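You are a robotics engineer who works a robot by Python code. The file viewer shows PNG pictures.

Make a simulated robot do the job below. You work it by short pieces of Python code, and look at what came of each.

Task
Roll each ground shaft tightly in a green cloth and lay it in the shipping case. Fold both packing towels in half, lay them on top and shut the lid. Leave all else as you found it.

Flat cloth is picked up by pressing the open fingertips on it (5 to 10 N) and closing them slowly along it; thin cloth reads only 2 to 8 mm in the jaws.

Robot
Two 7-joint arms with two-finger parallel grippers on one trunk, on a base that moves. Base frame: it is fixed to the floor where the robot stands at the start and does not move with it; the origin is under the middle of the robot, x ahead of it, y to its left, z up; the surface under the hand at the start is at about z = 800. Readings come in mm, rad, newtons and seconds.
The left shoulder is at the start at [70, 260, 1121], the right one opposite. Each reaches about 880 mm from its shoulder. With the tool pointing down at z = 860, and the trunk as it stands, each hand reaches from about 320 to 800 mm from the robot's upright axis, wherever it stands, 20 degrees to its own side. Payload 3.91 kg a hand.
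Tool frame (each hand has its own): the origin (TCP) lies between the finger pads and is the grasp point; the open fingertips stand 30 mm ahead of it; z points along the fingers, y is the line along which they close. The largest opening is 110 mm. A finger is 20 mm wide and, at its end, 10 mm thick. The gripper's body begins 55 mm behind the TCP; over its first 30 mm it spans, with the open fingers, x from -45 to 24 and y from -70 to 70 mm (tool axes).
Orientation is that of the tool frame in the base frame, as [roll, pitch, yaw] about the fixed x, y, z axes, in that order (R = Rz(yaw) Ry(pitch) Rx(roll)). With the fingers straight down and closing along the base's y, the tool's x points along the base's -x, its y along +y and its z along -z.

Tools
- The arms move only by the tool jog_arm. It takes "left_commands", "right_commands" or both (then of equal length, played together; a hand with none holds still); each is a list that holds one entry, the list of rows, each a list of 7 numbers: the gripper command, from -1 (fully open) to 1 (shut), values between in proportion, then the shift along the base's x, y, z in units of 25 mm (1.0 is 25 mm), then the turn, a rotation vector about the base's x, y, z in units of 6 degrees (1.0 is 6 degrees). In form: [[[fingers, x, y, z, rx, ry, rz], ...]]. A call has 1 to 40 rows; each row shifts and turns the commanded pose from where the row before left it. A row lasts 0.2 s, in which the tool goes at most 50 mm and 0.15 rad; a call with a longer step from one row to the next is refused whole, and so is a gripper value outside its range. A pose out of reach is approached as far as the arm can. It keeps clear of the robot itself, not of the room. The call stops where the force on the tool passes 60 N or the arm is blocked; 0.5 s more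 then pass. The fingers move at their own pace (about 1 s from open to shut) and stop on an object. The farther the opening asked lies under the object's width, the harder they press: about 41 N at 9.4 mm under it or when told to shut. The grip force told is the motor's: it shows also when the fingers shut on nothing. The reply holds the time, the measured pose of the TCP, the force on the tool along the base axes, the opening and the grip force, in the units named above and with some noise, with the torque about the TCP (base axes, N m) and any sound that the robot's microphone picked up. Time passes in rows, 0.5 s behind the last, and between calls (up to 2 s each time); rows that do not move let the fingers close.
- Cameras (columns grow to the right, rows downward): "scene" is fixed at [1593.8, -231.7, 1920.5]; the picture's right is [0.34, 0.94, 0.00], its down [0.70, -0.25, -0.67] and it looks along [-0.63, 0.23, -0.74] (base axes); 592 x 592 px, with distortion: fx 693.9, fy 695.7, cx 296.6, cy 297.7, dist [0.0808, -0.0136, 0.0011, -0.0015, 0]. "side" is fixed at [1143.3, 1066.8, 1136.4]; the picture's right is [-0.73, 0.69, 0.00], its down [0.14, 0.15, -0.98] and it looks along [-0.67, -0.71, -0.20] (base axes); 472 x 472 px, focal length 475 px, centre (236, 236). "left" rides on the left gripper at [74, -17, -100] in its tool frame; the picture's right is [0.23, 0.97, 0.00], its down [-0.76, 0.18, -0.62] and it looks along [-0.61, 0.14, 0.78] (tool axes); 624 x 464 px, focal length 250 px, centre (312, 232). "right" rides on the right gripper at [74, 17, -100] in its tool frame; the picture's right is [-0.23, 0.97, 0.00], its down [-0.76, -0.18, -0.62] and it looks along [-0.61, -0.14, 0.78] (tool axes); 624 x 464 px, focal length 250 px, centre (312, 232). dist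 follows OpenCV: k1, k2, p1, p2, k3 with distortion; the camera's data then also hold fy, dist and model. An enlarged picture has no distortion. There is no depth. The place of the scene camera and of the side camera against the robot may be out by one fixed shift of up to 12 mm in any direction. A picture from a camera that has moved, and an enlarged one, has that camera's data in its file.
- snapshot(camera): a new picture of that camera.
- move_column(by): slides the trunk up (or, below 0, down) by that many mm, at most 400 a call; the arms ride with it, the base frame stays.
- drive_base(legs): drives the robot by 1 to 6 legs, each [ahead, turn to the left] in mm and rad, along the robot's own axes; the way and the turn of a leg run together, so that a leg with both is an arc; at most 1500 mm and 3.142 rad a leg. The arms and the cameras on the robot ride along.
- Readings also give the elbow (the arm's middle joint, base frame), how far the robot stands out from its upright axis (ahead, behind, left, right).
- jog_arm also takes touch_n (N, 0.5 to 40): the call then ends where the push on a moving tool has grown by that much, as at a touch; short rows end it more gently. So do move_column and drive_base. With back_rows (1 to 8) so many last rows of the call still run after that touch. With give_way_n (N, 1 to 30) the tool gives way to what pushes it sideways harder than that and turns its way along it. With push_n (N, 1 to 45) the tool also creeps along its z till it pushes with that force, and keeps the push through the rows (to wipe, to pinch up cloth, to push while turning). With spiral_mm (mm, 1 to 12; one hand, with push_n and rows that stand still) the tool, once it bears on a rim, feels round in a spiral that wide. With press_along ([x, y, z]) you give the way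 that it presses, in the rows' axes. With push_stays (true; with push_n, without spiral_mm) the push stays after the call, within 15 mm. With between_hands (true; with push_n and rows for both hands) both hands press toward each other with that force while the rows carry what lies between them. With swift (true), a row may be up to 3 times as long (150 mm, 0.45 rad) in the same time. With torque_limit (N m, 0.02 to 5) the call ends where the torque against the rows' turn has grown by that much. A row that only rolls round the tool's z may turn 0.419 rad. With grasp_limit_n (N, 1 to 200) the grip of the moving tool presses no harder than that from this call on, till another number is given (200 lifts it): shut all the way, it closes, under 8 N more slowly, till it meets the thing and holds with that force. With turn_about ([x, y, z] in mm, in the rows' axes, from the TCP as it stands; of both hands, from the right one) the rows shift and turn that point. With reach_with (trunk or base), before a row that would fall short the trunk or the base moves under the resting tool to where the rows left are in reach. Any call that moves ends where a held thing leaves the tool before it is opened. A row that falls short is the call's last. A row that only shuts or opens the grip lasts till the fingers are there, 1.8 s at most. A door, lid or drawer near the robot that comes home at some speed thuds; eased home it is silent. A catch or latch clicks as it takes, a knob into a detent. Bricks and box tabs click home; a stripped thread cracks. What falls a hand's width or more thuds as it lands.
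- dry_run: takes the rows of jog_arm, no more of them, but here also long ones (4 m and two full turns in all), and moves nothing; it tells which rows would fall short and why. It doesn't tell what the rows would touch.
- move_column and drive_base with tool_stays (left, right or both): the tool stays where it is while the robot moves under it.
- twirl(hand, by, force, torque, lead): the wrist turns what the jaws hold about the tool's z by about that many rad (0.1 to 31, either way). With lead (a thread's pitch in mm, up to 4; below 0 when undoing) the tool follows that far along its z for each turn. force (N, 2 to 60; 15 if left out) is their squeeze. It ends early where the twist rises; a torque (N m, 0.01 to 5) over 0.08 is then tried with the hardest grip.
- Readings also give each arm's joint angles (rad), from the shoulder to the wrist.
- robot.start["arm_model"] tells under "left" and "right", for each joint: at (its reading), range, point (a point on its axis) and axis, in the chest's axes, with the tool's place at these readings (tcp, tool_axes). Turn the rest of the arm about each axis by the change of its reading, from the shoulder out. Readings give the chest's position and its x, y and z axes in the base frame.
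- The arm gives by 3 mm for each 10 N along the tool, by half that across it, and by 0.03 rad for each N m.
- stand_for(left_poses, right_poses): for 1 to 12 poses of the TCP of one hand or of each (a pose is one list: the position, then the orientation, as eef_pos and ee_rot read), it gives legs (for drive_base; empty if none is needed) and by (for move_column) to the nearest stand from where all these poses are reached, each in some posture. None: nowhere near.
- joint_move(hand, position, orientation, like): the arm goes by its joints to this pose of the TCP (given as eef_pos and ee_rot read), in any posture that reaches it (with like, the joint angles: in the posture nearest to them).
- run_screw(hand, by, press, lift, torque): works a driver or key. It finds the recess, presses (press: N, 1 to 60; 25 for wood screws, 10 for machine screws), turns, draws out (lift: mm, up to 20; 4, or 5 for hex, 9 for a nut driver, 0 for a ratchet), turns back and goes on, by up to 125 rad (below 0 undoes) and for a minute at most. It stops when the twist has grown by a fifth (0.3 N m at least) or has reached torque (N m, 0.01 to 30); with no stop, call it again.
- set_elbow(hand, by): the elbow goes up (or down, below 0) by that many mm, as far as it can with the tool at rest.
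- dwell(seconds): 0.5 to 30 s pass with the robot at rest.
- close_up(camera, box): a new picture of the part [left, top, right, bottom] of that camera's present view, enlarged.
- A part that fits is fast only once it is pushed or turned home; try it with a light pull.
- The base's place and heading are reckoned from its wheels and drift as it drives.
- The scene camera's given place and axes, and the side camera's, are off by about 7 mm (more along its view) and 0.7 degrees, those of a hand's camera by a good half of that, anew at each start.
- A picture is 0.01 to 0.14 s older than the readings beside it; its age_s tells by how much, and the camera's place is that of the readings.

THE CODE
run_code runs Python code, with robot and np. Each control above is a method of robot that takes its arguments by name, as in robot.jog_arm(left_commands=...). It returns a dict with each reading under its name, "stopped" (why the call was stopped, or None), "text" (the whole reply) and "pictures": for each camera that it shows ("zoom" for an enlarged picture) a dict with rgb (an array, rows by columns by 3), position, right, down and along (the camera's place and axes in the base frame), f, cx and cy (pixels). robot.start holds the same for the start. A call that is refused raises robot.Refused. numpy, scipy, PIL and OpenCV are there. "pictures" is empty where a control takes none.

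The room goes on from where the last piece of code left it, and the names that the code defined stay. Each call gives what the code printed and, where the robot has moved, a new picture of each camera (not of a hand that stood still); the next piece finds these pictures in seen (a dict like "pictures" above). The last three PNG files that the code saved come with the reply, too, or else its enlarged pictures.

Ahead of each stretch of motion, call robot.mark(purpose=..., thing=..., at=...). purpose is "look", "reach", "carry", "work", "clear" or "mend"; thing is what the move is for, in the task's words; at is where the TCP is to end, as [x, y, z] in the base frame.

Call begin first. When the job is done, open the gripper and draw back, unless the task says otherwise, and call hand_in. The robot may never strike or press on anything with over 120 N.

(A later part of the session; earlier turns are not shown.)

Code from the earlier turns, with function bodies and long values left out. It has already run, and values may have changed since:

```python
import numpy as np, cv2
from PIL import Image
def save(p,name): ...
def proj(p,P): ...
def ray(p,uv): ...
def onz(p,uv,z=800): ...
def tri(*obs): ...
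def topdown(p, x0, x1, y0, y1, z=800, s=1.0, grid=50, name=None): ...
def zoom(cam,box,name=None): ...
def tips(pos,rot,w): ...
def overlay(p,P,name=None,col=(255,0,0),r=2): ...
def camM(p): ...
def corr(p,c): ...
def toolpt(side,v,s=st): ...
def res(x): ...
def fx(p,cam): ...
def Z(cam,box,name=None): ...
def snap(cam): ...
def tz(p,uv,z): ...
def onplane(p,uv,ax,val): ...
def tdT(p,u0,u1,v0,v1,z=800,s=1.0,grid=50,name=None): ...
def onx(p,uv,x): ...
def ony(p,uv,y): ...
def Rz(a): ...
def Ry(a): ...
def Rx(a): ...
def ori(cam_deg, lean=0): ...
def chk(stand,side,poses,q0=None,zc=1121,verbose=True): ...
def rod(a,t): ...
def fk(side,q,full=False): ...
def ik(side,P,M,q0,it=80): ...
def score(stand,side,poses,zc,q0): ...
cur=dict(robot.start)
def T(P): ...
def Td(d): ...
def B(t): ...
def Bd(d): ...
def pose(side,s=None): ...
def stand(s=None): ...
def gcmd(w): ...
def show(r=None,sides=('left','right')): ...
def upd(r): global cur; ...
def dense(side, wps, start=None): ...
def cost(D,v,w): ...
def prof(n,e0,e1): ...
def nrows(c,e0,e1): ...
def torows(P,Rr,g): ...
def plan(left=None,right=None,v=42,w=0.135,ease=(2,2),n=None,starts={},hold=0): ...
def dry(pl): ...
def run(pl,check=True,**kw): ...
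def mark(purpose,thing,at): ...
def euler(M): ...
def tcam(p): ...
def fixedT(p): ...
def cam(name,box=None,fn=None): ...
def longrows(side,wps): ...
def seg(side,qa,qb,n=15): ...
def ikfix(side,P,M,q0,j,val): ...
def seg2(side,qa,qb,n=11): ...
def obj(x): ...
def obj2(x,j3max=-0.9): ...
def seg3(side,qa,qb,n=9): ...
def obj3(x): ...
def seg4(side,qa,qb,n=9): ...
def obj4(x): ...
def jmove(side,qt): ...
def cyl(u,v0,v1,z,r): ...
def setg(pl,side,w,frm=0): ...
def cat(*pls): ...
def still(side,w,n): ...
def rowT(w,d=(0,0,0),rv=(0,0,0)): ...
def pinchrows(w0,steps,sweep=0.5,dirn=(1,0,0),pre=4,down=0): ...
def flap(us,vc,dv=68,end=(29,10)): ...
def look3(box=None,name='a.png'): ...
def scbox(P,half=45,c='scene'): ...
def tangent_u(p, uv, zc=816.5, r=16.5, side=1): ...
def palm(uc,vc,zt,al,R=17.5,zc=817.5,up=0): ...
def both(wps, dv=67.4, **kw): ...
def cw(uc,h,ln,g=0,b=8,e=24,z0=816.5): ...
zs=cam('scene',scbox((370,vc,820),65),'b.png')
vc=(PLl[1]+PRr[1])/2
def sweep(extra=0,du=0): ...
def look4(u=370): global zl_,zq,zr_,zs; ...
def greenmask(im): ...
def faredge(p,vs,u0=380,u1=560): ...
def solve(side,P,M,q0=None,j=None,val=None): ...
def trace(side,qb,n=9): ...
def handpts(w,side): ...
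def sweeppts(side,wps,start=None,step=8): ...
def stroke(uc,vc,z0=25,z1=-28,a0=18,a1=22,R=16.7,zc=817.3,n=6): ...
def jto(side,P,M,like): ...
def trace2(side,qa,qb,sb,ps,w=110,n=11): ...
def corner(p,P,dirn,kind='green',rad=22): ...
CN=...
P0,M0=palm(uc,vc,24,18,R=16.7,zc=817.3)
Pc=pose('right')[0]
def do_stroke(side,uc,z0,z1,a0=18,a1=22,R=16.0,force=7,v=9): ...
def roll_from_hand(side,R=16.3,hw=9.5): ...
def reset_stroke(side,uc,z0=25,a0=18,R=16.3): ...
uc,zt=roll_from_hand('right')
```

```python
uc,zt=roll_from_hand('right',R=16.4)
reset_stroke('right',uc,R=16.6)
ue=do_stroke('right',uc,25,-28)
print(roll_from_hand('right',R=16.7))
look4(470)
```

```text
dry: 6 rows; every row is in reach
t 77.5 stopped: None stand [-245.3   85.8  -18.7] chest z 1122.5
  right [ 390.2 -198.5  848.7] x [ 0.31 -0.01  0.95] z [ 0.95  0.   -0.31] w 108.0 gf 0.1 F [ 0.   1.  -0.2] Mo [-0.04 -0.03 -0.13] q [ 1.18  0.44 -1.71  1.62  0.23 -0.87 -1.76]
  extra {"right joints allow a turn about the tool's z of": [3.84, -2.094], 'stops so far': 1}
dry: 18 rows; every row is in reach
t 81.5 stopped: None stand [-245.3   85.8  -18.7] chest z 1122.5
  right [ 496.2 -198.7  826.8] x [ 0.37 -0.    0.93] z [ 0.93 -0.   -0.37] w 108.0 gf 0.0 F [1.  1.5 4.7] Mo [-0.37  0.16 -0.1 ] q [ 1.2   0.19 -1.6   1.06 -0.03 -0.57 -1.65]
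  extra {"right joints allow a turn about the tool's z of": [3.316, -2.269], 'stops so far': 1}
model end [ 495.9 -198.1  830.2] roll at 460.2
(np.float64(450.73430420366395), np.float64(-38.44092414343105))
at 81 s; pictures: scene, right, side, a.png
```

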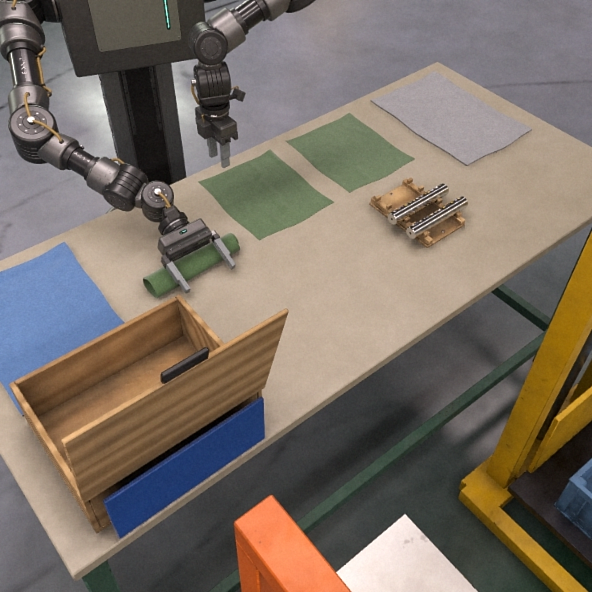

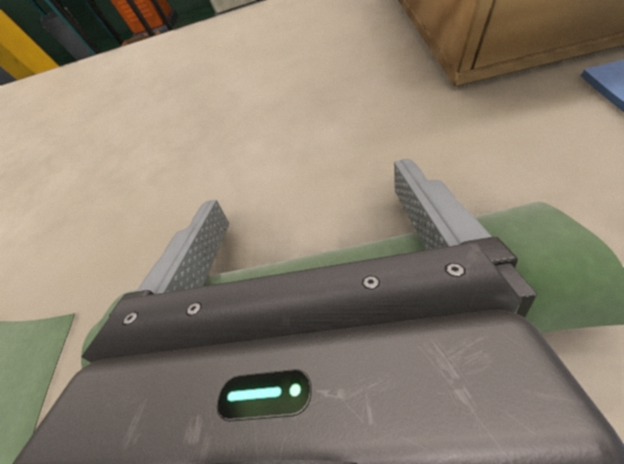

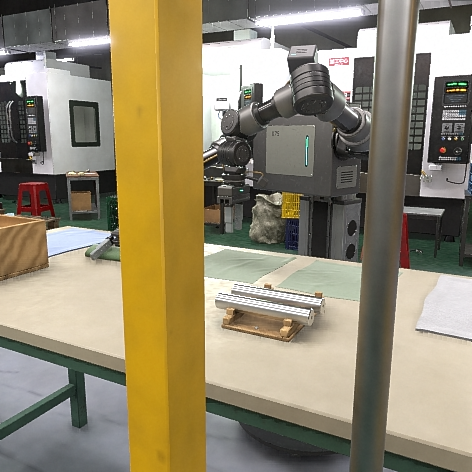

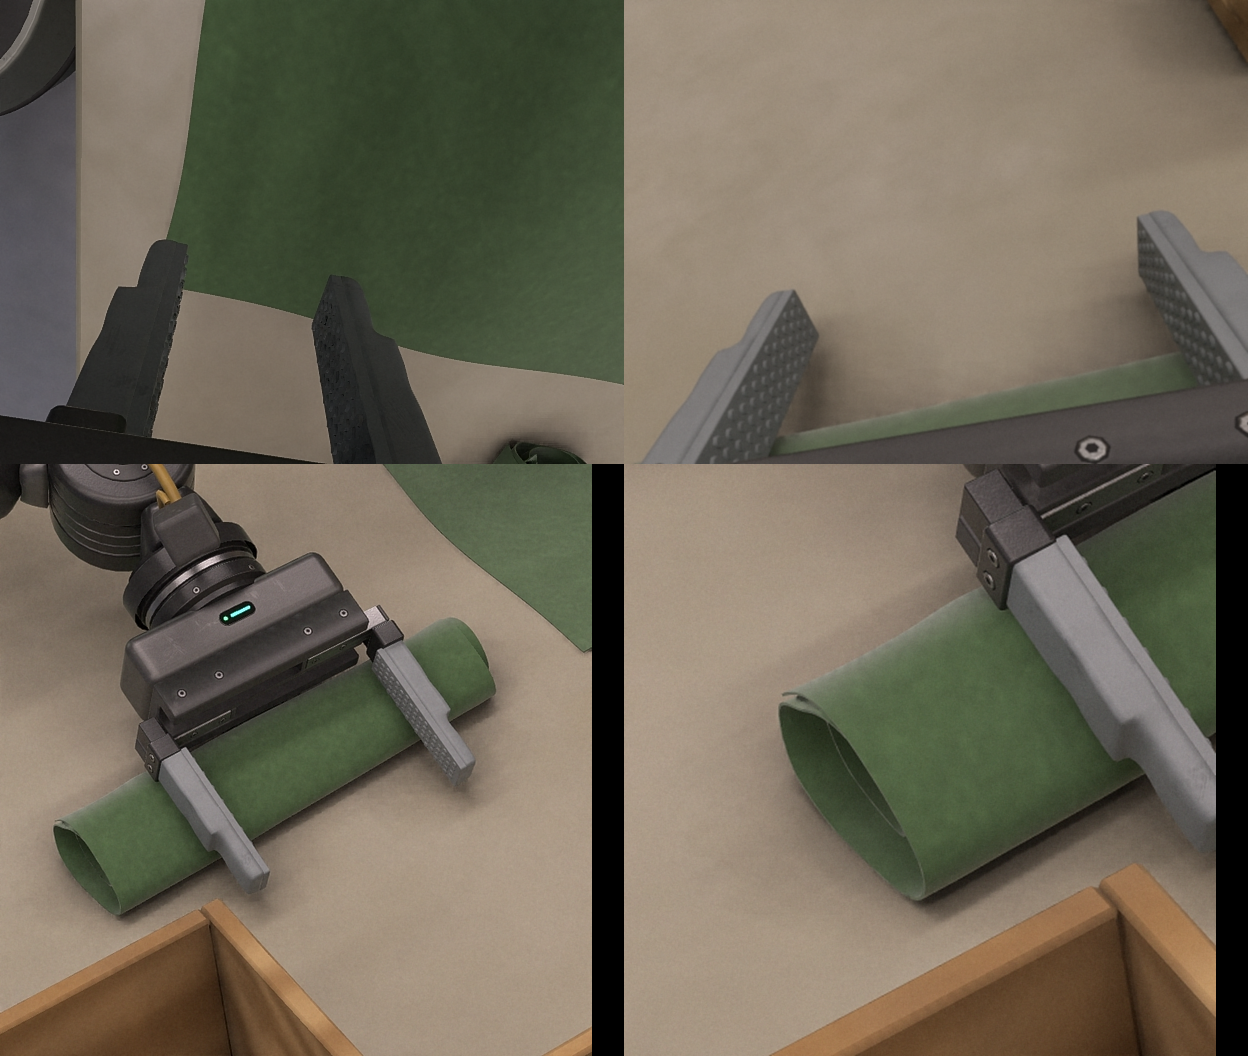

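```python
a=cam('left',[420,250,500,310]); b=cam('scene',scbox((460,vc-112,817),16)); c=cam('side',scbox((460,vc+112,817),16,'side')); d=cam('right',[480,150,624,330])
def enh(im,g=1.6): return np.clip(im.astype(float)*g,0,255).astype(np.uint8)
im=np.zeros((464+592,1248,3),np.uint8);im[:464]=np.hstack([enh(a['rgb'],2.2),d['rgb']]);im[464:,:592]=enh(b['rgb']);im[464:464+472,624:624+472]=c['rgb']
Image.fromarray(im).save('a.png')
topdown(cam('scene',scbox((460,vc,820),65)),380,540,vc-150,vc+150,z=817,s=3.5,grid=10,name='b.png')
```

```text
at 81 s; pictures: a.png, b.png
```

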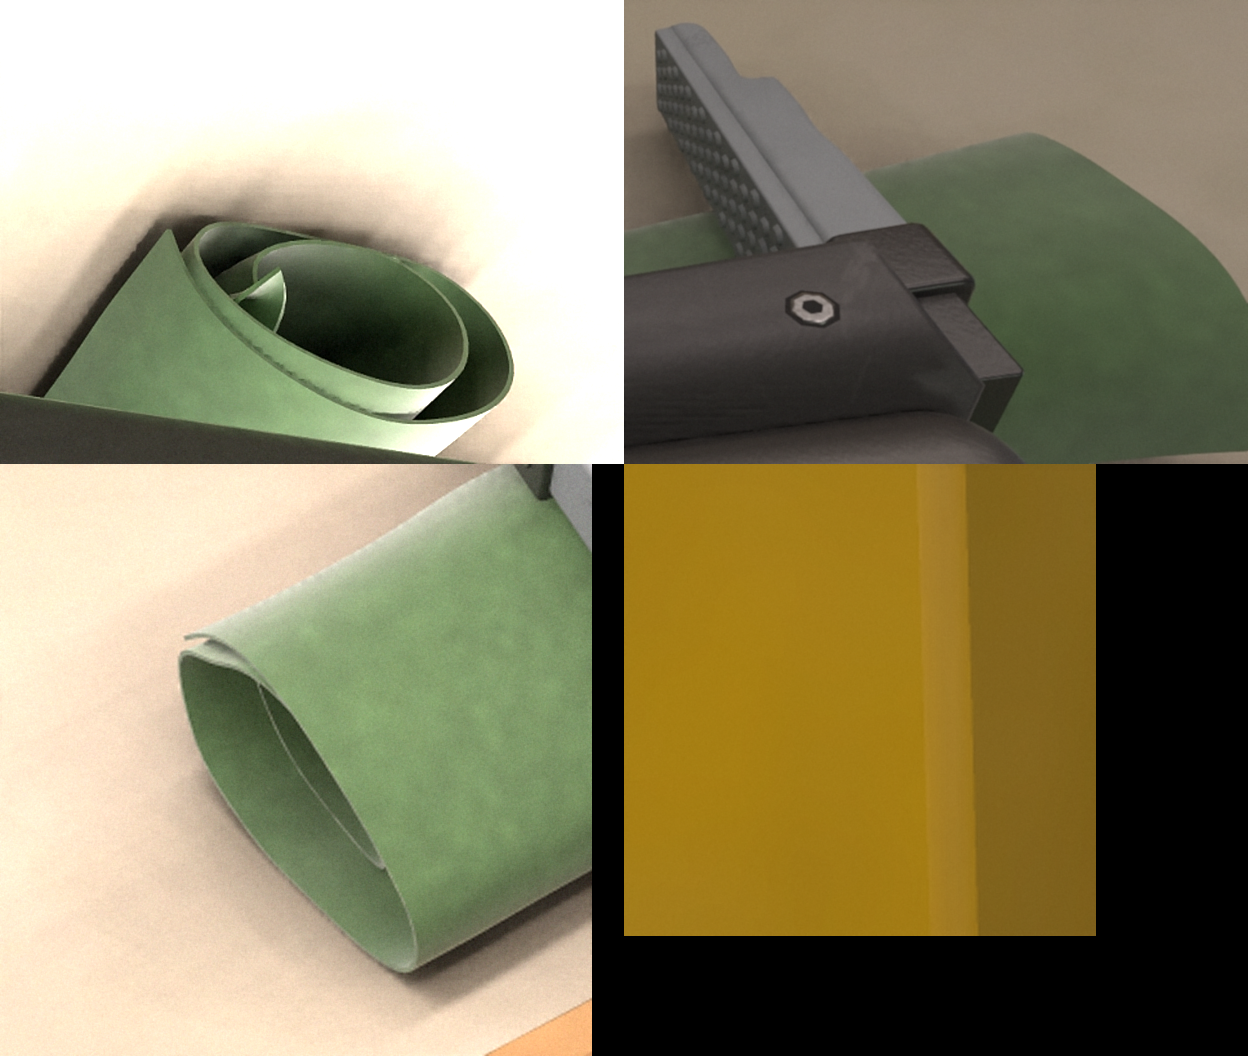

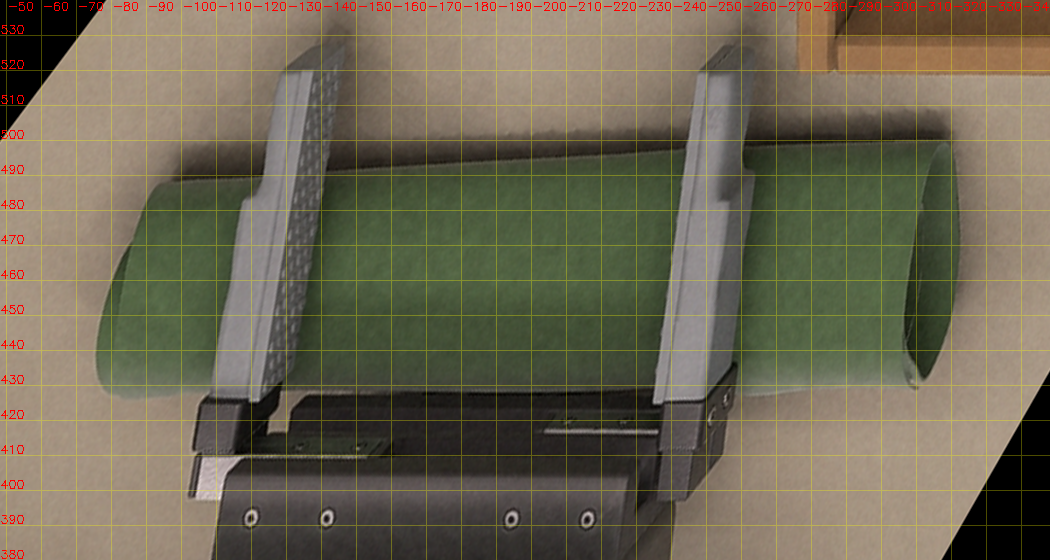

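```python
uc=452
reset_stroke('right',uc,R=16.6)
ue=do_stroke('right',uc,25,-27,force=8)
print(roll_from_hand('right',R=16.5))
def look5(u):
    global zs
    a=cam('right'); zs=cam('scene',scbox((u,vc,820),65)); 
    pl_=cam('left');uv=proj(pl_,(u,vc+114,817))[0]; x0=int(min(max(uv[0]-50,0),524));y0=int(min(max(uv[1]-37,0),389))
    b=cam('left',[x0,y0,x0+100,y0+75]); c=cam('side',scbox((u,vc,817),50,'side'))
    im=np.zeros((464+592,1248,3),np.uint8);im[:464]=np.hstack([enh(b['rgb'],1.5),a['rgb']]);im[464:,:592]=zs['rgb'];im[464:464+472,624:624+472]=c['rgb']
    Image.fromarray(im).save('a.png')
look5(510)
```

```text
dry: 7 rows; every row is in reach
t 83.4 stopped: None stand [-245.3   85.8  -18.7] chest z 1122.5
  right [ 436. -198.  849.] x [ 0.3  -0.01  0.95] z [ 0.95  0.   -0.3 ] w 108.0 gf 0.0 F [0.3 1.2 1.5] Mo [-0.14 -0.07 -0.14] q [ 1.19  0.35 -1.66  1.43  0.14 -0.76 -1.71]
  extra {"right joints allow a turn about the tool's z of": [3.665, -2.269], 'stops so far': 1}
dry: 17 rows; every row is in reach
t 87.0 stopped: None stand [-245.3   85.8  -18.7] chest z 1122.5
  right [ 539.1 -197.4  830. ] x [0.37 0.   0.93] z [ 0.93  0.01 -0.37] w 108.0 gf 0.1 F [0.2 1.8 5.5] Mo [-0.45  0.14 -0.14] q [ 1.23  0.04 -1.59  0.72 -0.05 -0.38 -1.65]
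  extra {"right joints allow a turn about the tool's z of": [3.491, -2.269], 'stops so far': 1}
model end [ 539.9 -198.1  830.6] roll at 505.1
(np.float64(502.0823570189191), np.float64(-29.559084876865683))
at 87 s; pictures: scene, right, side, a.png
```

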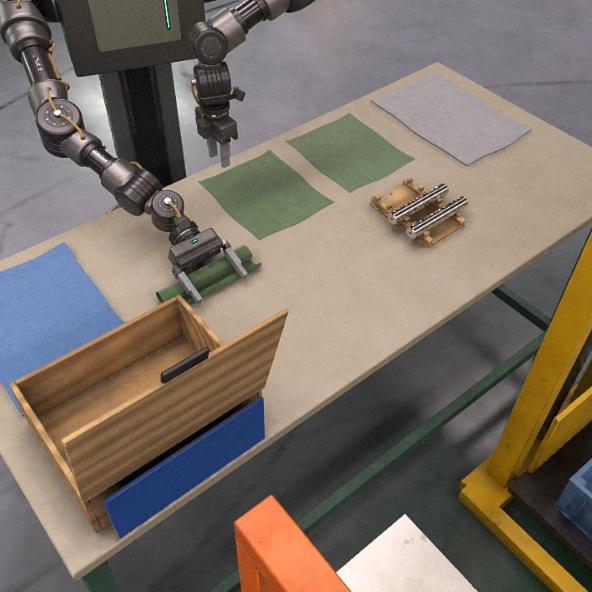

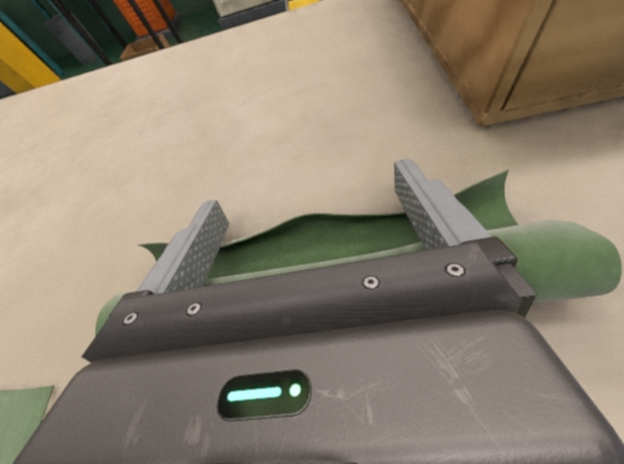

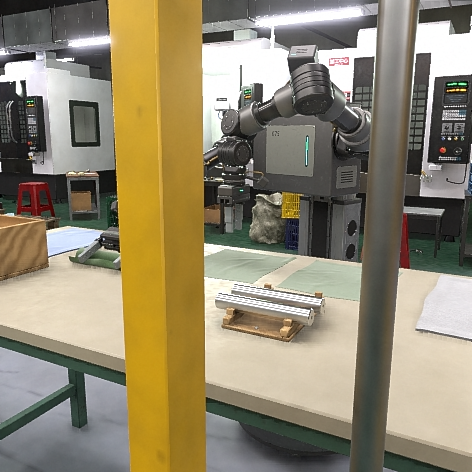

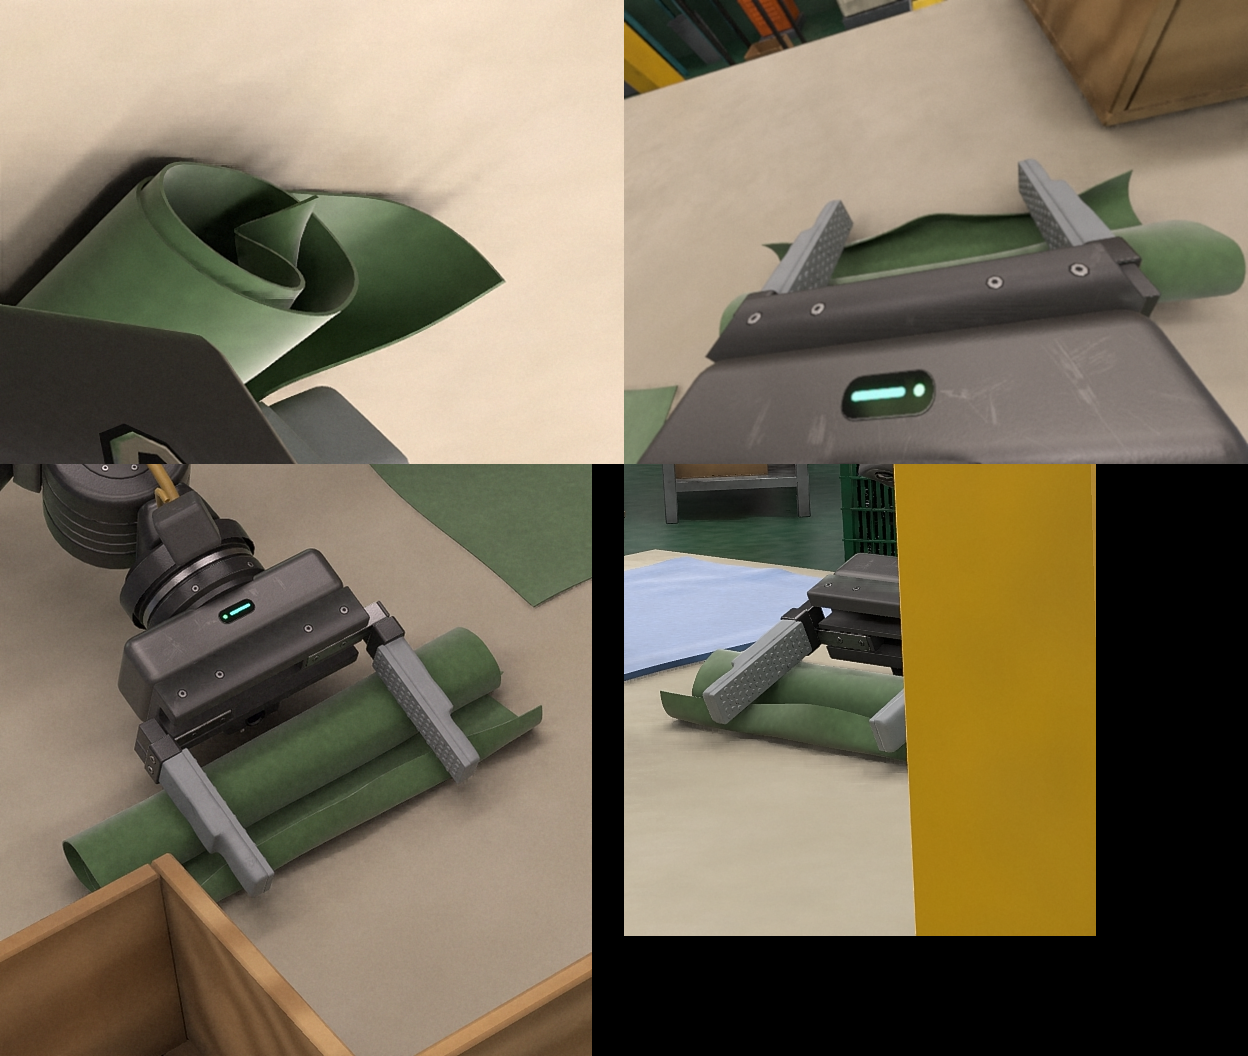

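```python
uc=502.5
sw,ue=stroke(uc,vc,26,-29,18,22,16,816.6)
dry(plan(right=[(palm(uc,vc,26,18,up=10)[0],M0,110)]+sw,v=14))
```

```text
dry: 15 rows; right hand would fall short: row 13, 14, 15 (row 13: the arm is stretched; short by 14.0 mm and 0.0 rad; the last pose is in reach with the trunk moved by -150.0 mm; with reach_with the robot looks for a place from which the rows are in reach)
at 87 s; pictures: scene, side
```

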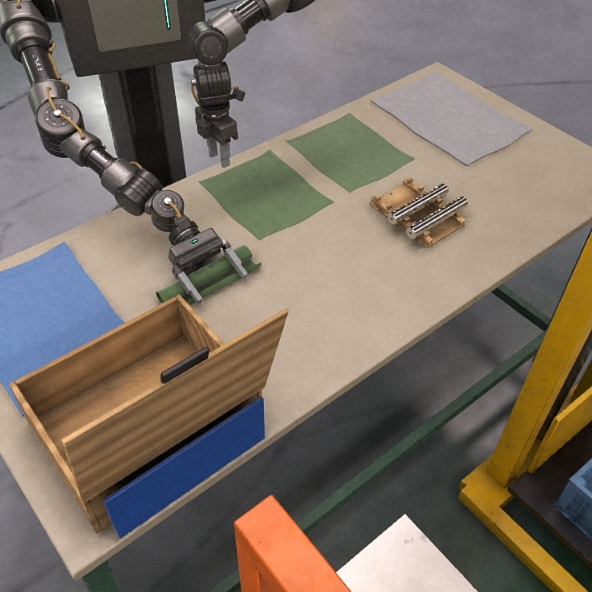

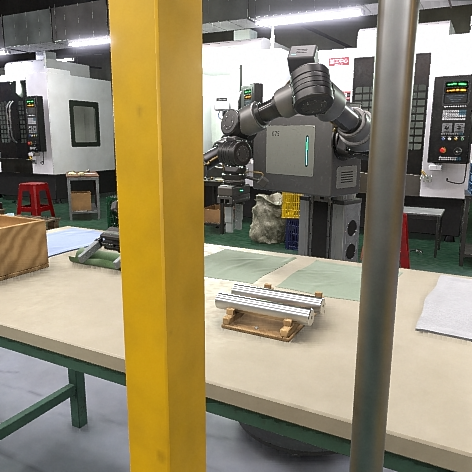

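```python
P,M=pose('right'); Ps,Ms=palm(uc,vc,26,18,16.1,816.8)
mark('reach','rolled shaft',Ps)
r=run(plan(right=[(P+[1,0,12],M,110,8),(Ps+[1,0,13],Ms,110)],v=18))
r=upd(robot.drive_base(legs=[[170,0]],tool_stays='right')); show(r)
pL=cam('left');pR=cam('right')
print(corner(pL,*CN['cMfr'])-CN['cMfr'][0][:2],corner(pR,*CN['cMfr']))
look5(510)
```

```text
dry: 6 rows; every row is in reach
t 88.9 stopped: None stand [-245.3   85.8  -18.7] chest z 1122.5
  right [ 487.4 -198.8  859.9] x [ 0.31 -0.01  0.95] z [ 0.95  0.   -0.31] w 108.0 gf 0.1 F [-0.1  1.1 -0.1] Mo [-0.04 -0.02 -0.14] q [ 1.23  0.24 -1.6   1.19  0.03 -0.63 -1.66]
  extra {"right joints allow a turn about the tool's z of": [3.316, -2.269], 'stops so far': 1}
t 92.8 stopped: None stand [-85.7  27.3 -18.8] chest z 1122.5
  left [404.5 -36.6 897.4] x [0. 1. 0.] z [ 0. -0. -1.] w 42.0 gf 0.1 F [-0.5 -0.3  0.1] Mo [ 0.04 -0.07  0.  ] q [ 1.94  0.22 -1.99  1.87 -1.15  0.25  1.96]
  right [ 486.7 -201.2  860.6] x [ 0.31 -0.01  0.95] z [ 0.95 -0.   -0.31] w 108.0 gf 0.1 F [-0.   1.2 -0.1] Mo [-0.03 -0.01 -0.15] q [ 1.21  0.4  -1.86  1.87  0.52 -1.13 -1.93]
  extra {'stops so far': 1}
[-0.875 -4.125] [476.375 -26.375]
at 93 s; pictures: scene, right, left, side, a.png
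```

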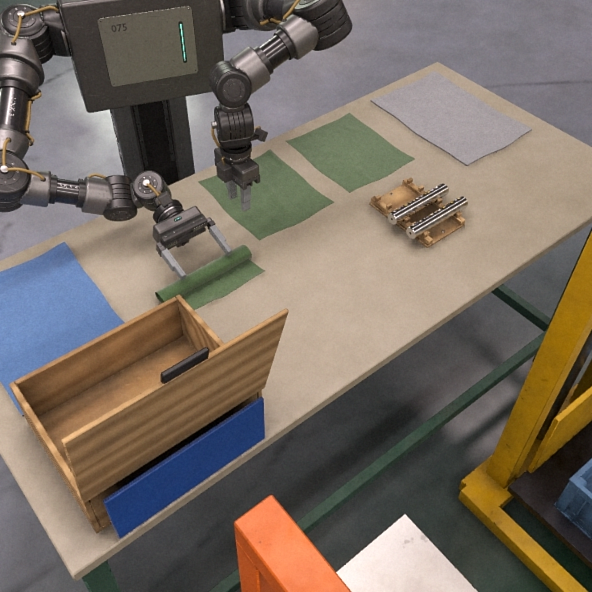

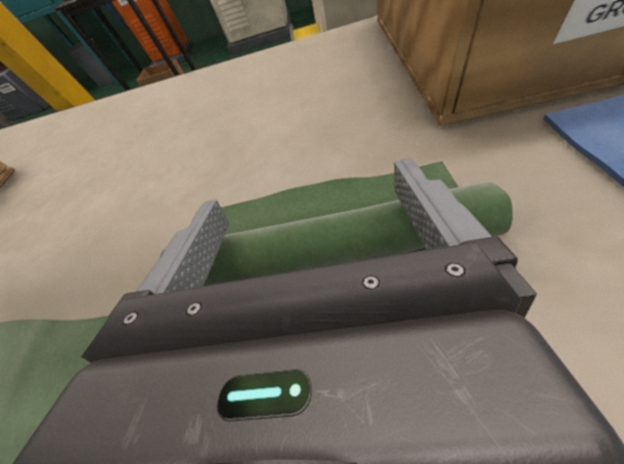

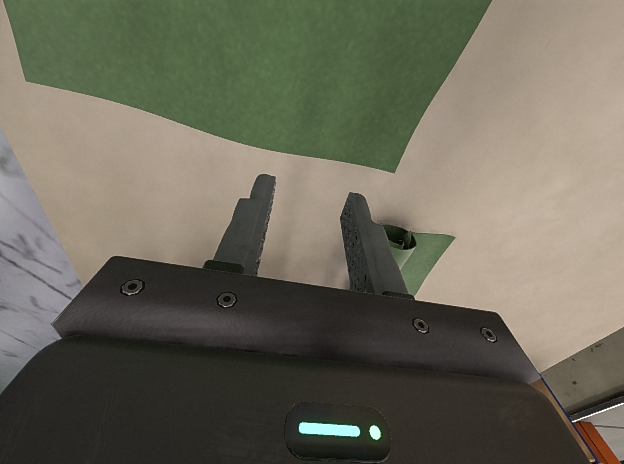

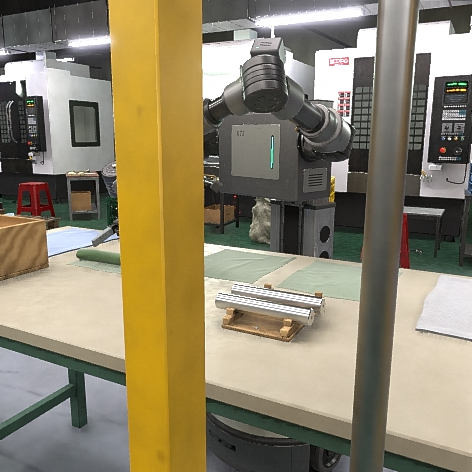

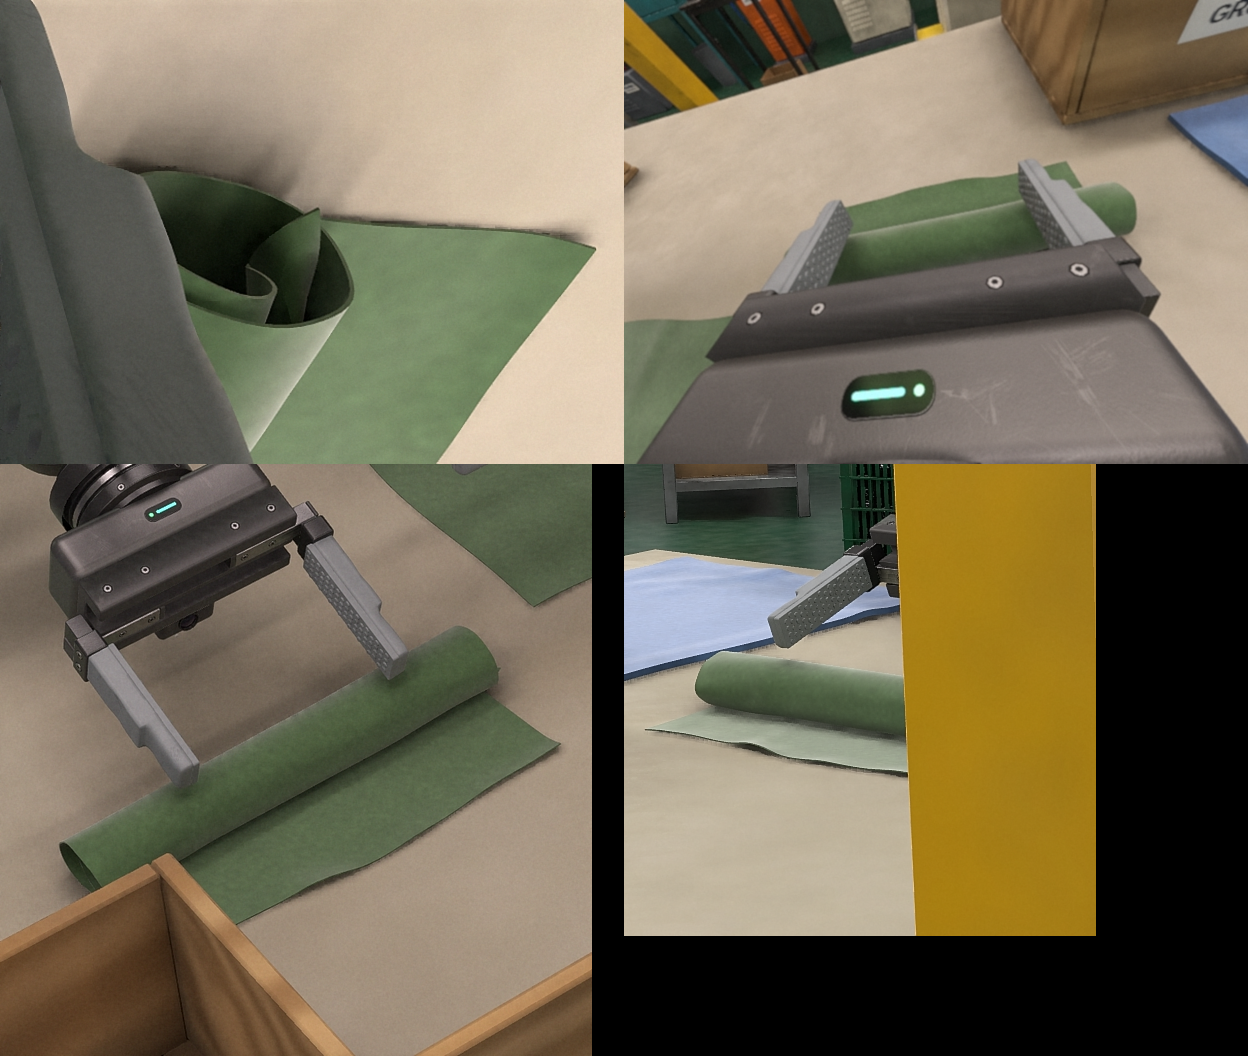

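```python
def rollmeas(p,vs,u0,u1,zc=816.8):
    # rear and front silhouette of the green thing, as planes through the camera
    out=[]
    for v in vs:
        uu=np.arange(u0,u1,0.25);P=np.stack([uu,np.full(len(uu),v),np.full(len(uu),zc)],1)
        uv=proj(p,P).round().astype(int);ok=(uv[:,0]>=0)&(uv[:,0]<p['rgb'].shape[1])&(uv[:,1]>=0)&(uv[:,1]<p['rgb'].shape[0])
        m=np.zeros(len(uu),bool);m[ok]=greenmask(p['rgb'])[uv[ok,1],uv[ok,0]]
        out.append((uu[m].min(),uu[m].max()) if m.any() else (np.nan,np.nan))
    el=np.arctan2(p['position'][2]-zc,p['position'][0]-(u0+u1)/2)
    return np.array(out),1/np.sin(el)
print(faredge(zs,vc+np.array([-50,0,50,100]),480,620)); print(rollmeas(zs,vc+np.array([-90,-20,20,90]),440,620))
topdown(zs,440,620,vc-150,vc+150,z=817,s=3.5,grid=10,name='b.png')
```

```text
[563.5 570.  567.  563.5]
(array([[484.75, 517.75],
       [482.75, 579.  ],
       [483.  , 580.5 ],
       [484.25, 576.  ]]), np.float64(1.2988716344498223))
at 93 s; pictures: b.png
```

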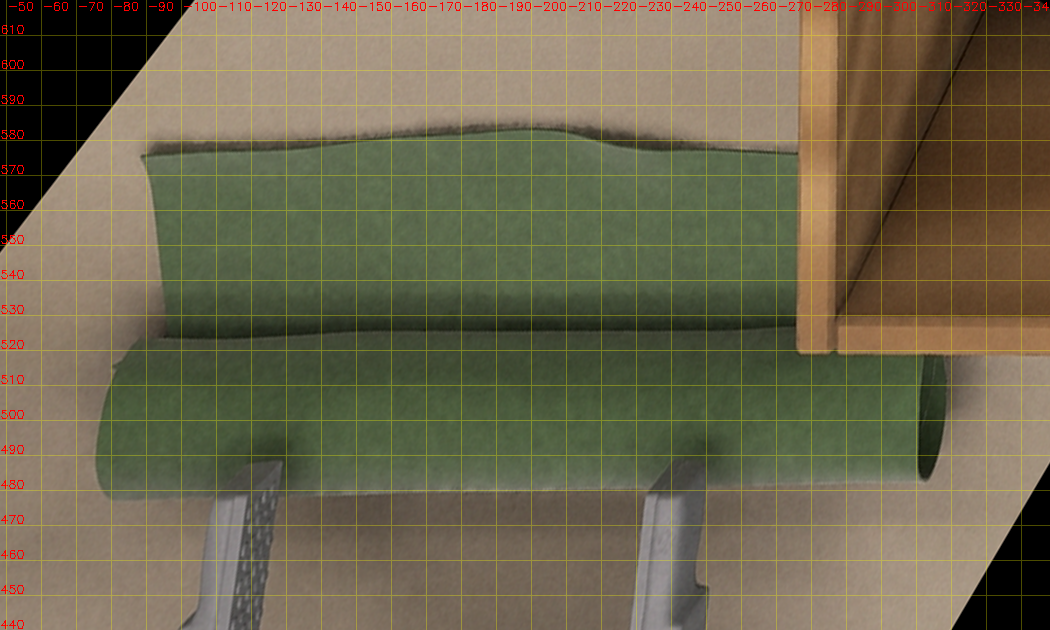

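```python
vc=-199; uc=502
Ps,Ms=palm(uc,vc,25,18,16.1,816.8)
r=run(plan(right=[(Ps+[0,0,1],Ms,110)],v=6))
ue=do_stroke('right',uc,25,-24,force=8)
print(roll_from_hand('right',R=16.5))
look5(550)
```

```text
dry: 4 rows; every row is in reach
t 94.1 stopped: None stand [-85.8  27.3 -18.8] chest z 1122.5
  right [ 486.2 -199.   849.7] x [ 0.31 -0.    0.95] z [ 0.95 -0.   -0.31] w 108.0 gf 0.1 F [0.1 1.2 0. ] Mo [-0.05  0.02 -0.16] q [ 1.21  0.39 -1.91  1.84  0.6  -1.12 -1.96]
  extra {"right joints allow a turn about the tool's z of": [4.189, -2.269], 'stops so far': 1}
dry: 17 rows; every row is in reach
t 97.8 stopped: None stand [-85.8  27.3 -18.8] chest z 1122.5
  right [ 584.5 -198.9  831.1] x [0.37 0.   0.93] z [ 0.93 -0.01 -0.37] w 108.0 gf 0.0 F [1.  2.1 6.4] Mo [-0.19  0.16 -0.15] q [ 1.15  0.26 -1.62  1.44  0.06 -0.88 -1.72]
  extra {"right joints allow a turn about the tool's z of": [2.967, -2.443], 'stops so far': 1}
model end [ 584.1 -199.   831.7] roll at 552.1
(np.float64(550.5588954548887), np.float64(-26.11470039952169))
at 98 s; pictures: scene, right, side, a.png
```

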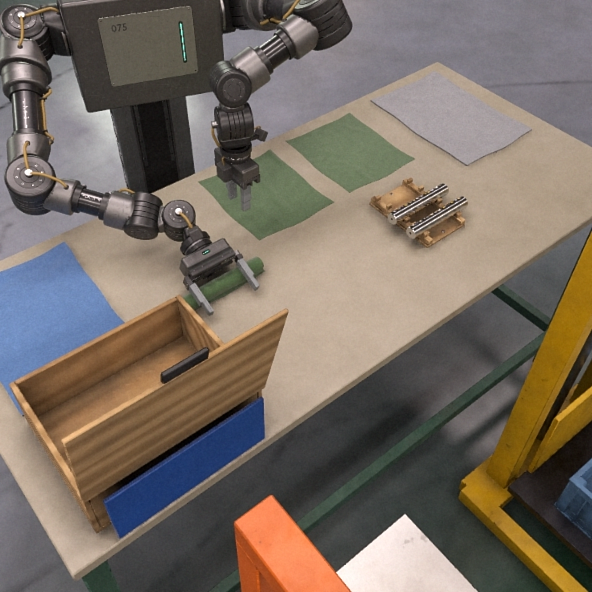

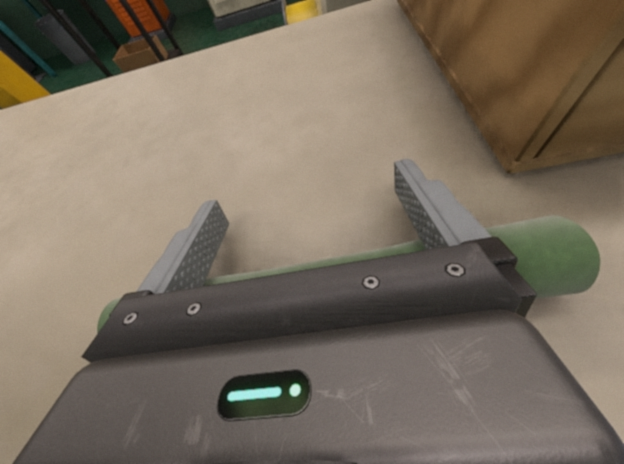

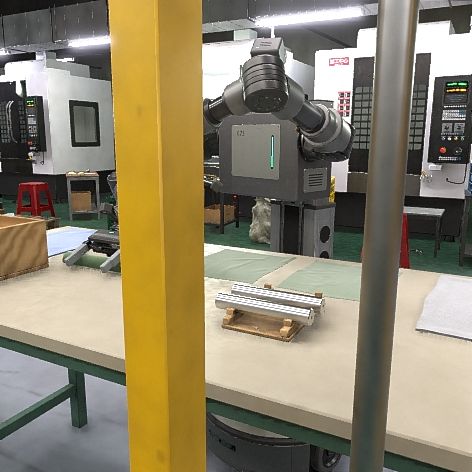

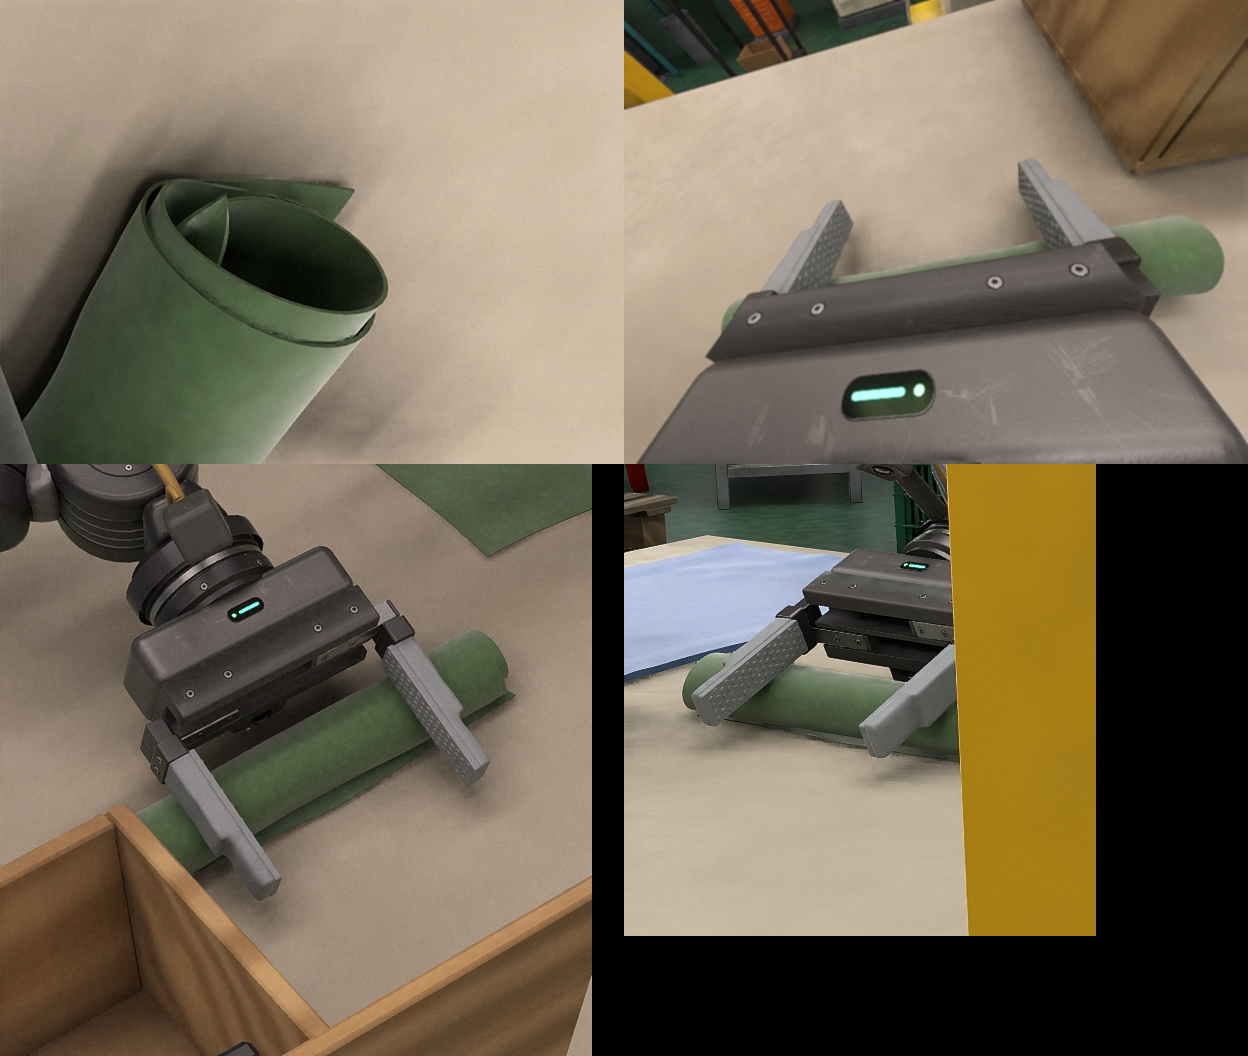

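```python
def gp(uc,v,zc,ln,camd=-90,e=22):
    a=np.radians(ln); return np.array([uc-e*np.sin(a),v,zc+e*np.cos(a)]),ori(camd,ln)
P,M=pose('right')
for camd in(-90,90):
    Pg,Mg=gp(550.5,-197,817,10,camd); Pa,_=gp(550.5,-197,817,10,camd,e=70)
    wp=[(P+[-5,0,25],M,110,15),((555,-197,905),ori(camd/3,40),80,30),(Pa,Mg,54,15),(Pg,Mg,54)]
    pts=sweeppts('right',wp[:3]);m=(abs(pts[:,0]-550)<20)&(abs(pts[:,1]+197)<115); print(camd,pts[:,2].min(),pts[m][:,2].min())
    dry(plan(right=wp))
Pa,Mg=gp(550.5,-197,817,10,-90,e=85)
qq,e,er=solve('right',Pa,Mg,[1.75,0.0,-2.1,1.0,-1.15,0.3,0.9]);print(qq.round(2),e)
s_=stand(); trace2('right',np.array(cur['right_joint angles']),qq,np.array([s_[0],s_[1],cur['chest position'][2]]),s_[2])
```

```text
-90 809.6916700047514 841.8503902695206
dry: 18 rows; every row is in reach
90 809.6916700047514 841.8503902695206
dry: 18 rows; every row is in reach
[ 1.82 -0.14 -2.09  0.93 -1.12  0.4   0.83] 0.00977488543781184
    [ 585. -199.  832.] [ 0.93 -0.01 -0.37] [-0.   -1.    0.01] lowest [ 517. -178.  810.] elbow [ 197. -416.  970.]
    [ 595. -169.  833.] [ 0.91  0.11 -0.4 ] [ 0.06 -0.99 -0.13] lowest [ 622. -229.  803.] elbow [ 213. -405.  991.]
    [ 599. -146.  831.] [ 0.87  0.2  -0.46] [ 0.09 -0.96 -0.27] lowest [ 626. -200.  792.] elbow [ 226. -394. 1013.]
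    [ 599. -130.  828.] [ 0.8   0.27 -0.53] [ 0.06 -0.92 -0.38] lowest [ 621. -179.  779.] elbow [ 238. -382. 1036.]
    [ 596. -123.  825.] [ 0.73  0.3  -0.62] [-0.04 -0.88 -0.47] lowest [ 609. -167.  769.] elbow [ 248. -370. 1059.]
    [ 590. -124.  824.] [ 0.64  0.3  -0.71] [-0.19 -0.83 -0.52] lowest [ 590. -164.  764.] elbow [ 256. -357. 1083.]
    [ 583. -132.  827.] [ 0.55  0.27 -0.79] [-0.38 -0.77 -0.52] lowest [ 567. -168.  766.] elbow [ 262. -343. 1107.]
    [ 574. -146.  835.] [ 0.45  0.22 -0.87] [-0.58 -0.66 -0.47] lowest [ 543. -175.  777.] elbow [ 266. -329. 1131.]
    [ 563. -163.  851.] [ 0.36  0.15 -0.92] [-0.78 -0.5  -0.38] lowest [ 518. -183.  798.] elbow [ 267. -315. 1154.]
    [ 550. -181.  872.] [ 0.26  0.07 -0.96] [-0.92 -0.28 -0.27] lowest [ 495. -187.  826.] elbow [ 267. -299. 1178.]
    [ 536. -197.  901.] [ 0.17  0.   -0.98] [-0.98  0.   -0.17] lowest [ 477. -207.  860.] elbow [ 265. -284. 1200.]
at 98 s; pictures: scene, side
```

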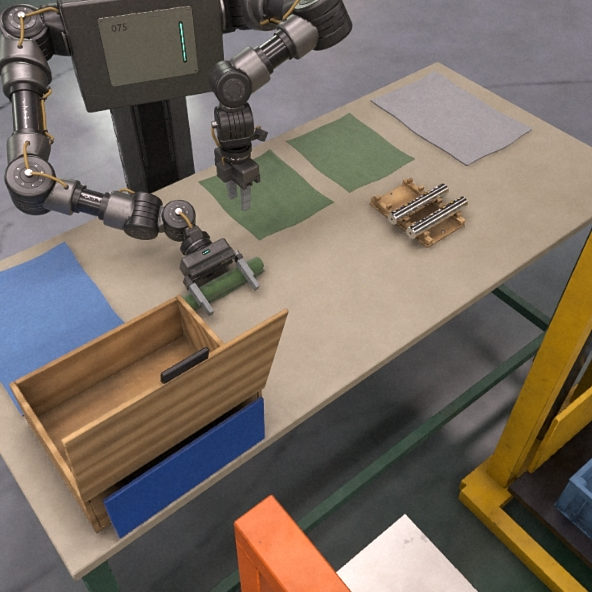

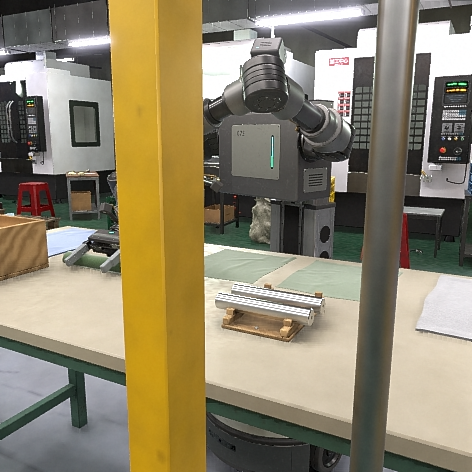

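```python
Pg,Mg=gp(550.5,-197,817,10,-90); Pa,_=gp(550.5,-197,817,10,-90,e=62)
wp=[(P+[-5,0,25],M,110,15),((555,-197,908),ori(-30,40),80,30),(Pa+[-2,0,12],Mg,54,8),(Pa,Mg,54)]
mark('reach','rolled shaft',Pg)
r=run(plan(right=wp,ease=(3,2)))
p=cam('right'); topdown(p,490,620,-330,-70,z=817,s=3.5,grid=10,name='b.png')
look5(550)
```

```text
dry: 18 rows; every row is in reach
t 103.1 stopped: None stand [-85.8  27.3 -18.8] chest z 1122.5
  right [ 539.6 -197.1  875.3] x [-0. -1.  0.] z [ 0.18 -0.   -0.98] w 53.0 gf 0.0 F [0.2 0.  0.1] Mo [-0.01  0.03 -0.01] q [ 0.93 -0.31 -0.28  1.14  0.08 -1.92 -1.55]
  extra {"right joints allow a turn about the tool's z of": [0.873, -0.698], 'stops so far': 1}
at 103 s; pictures: scene, right, side, b.png, a.png
```

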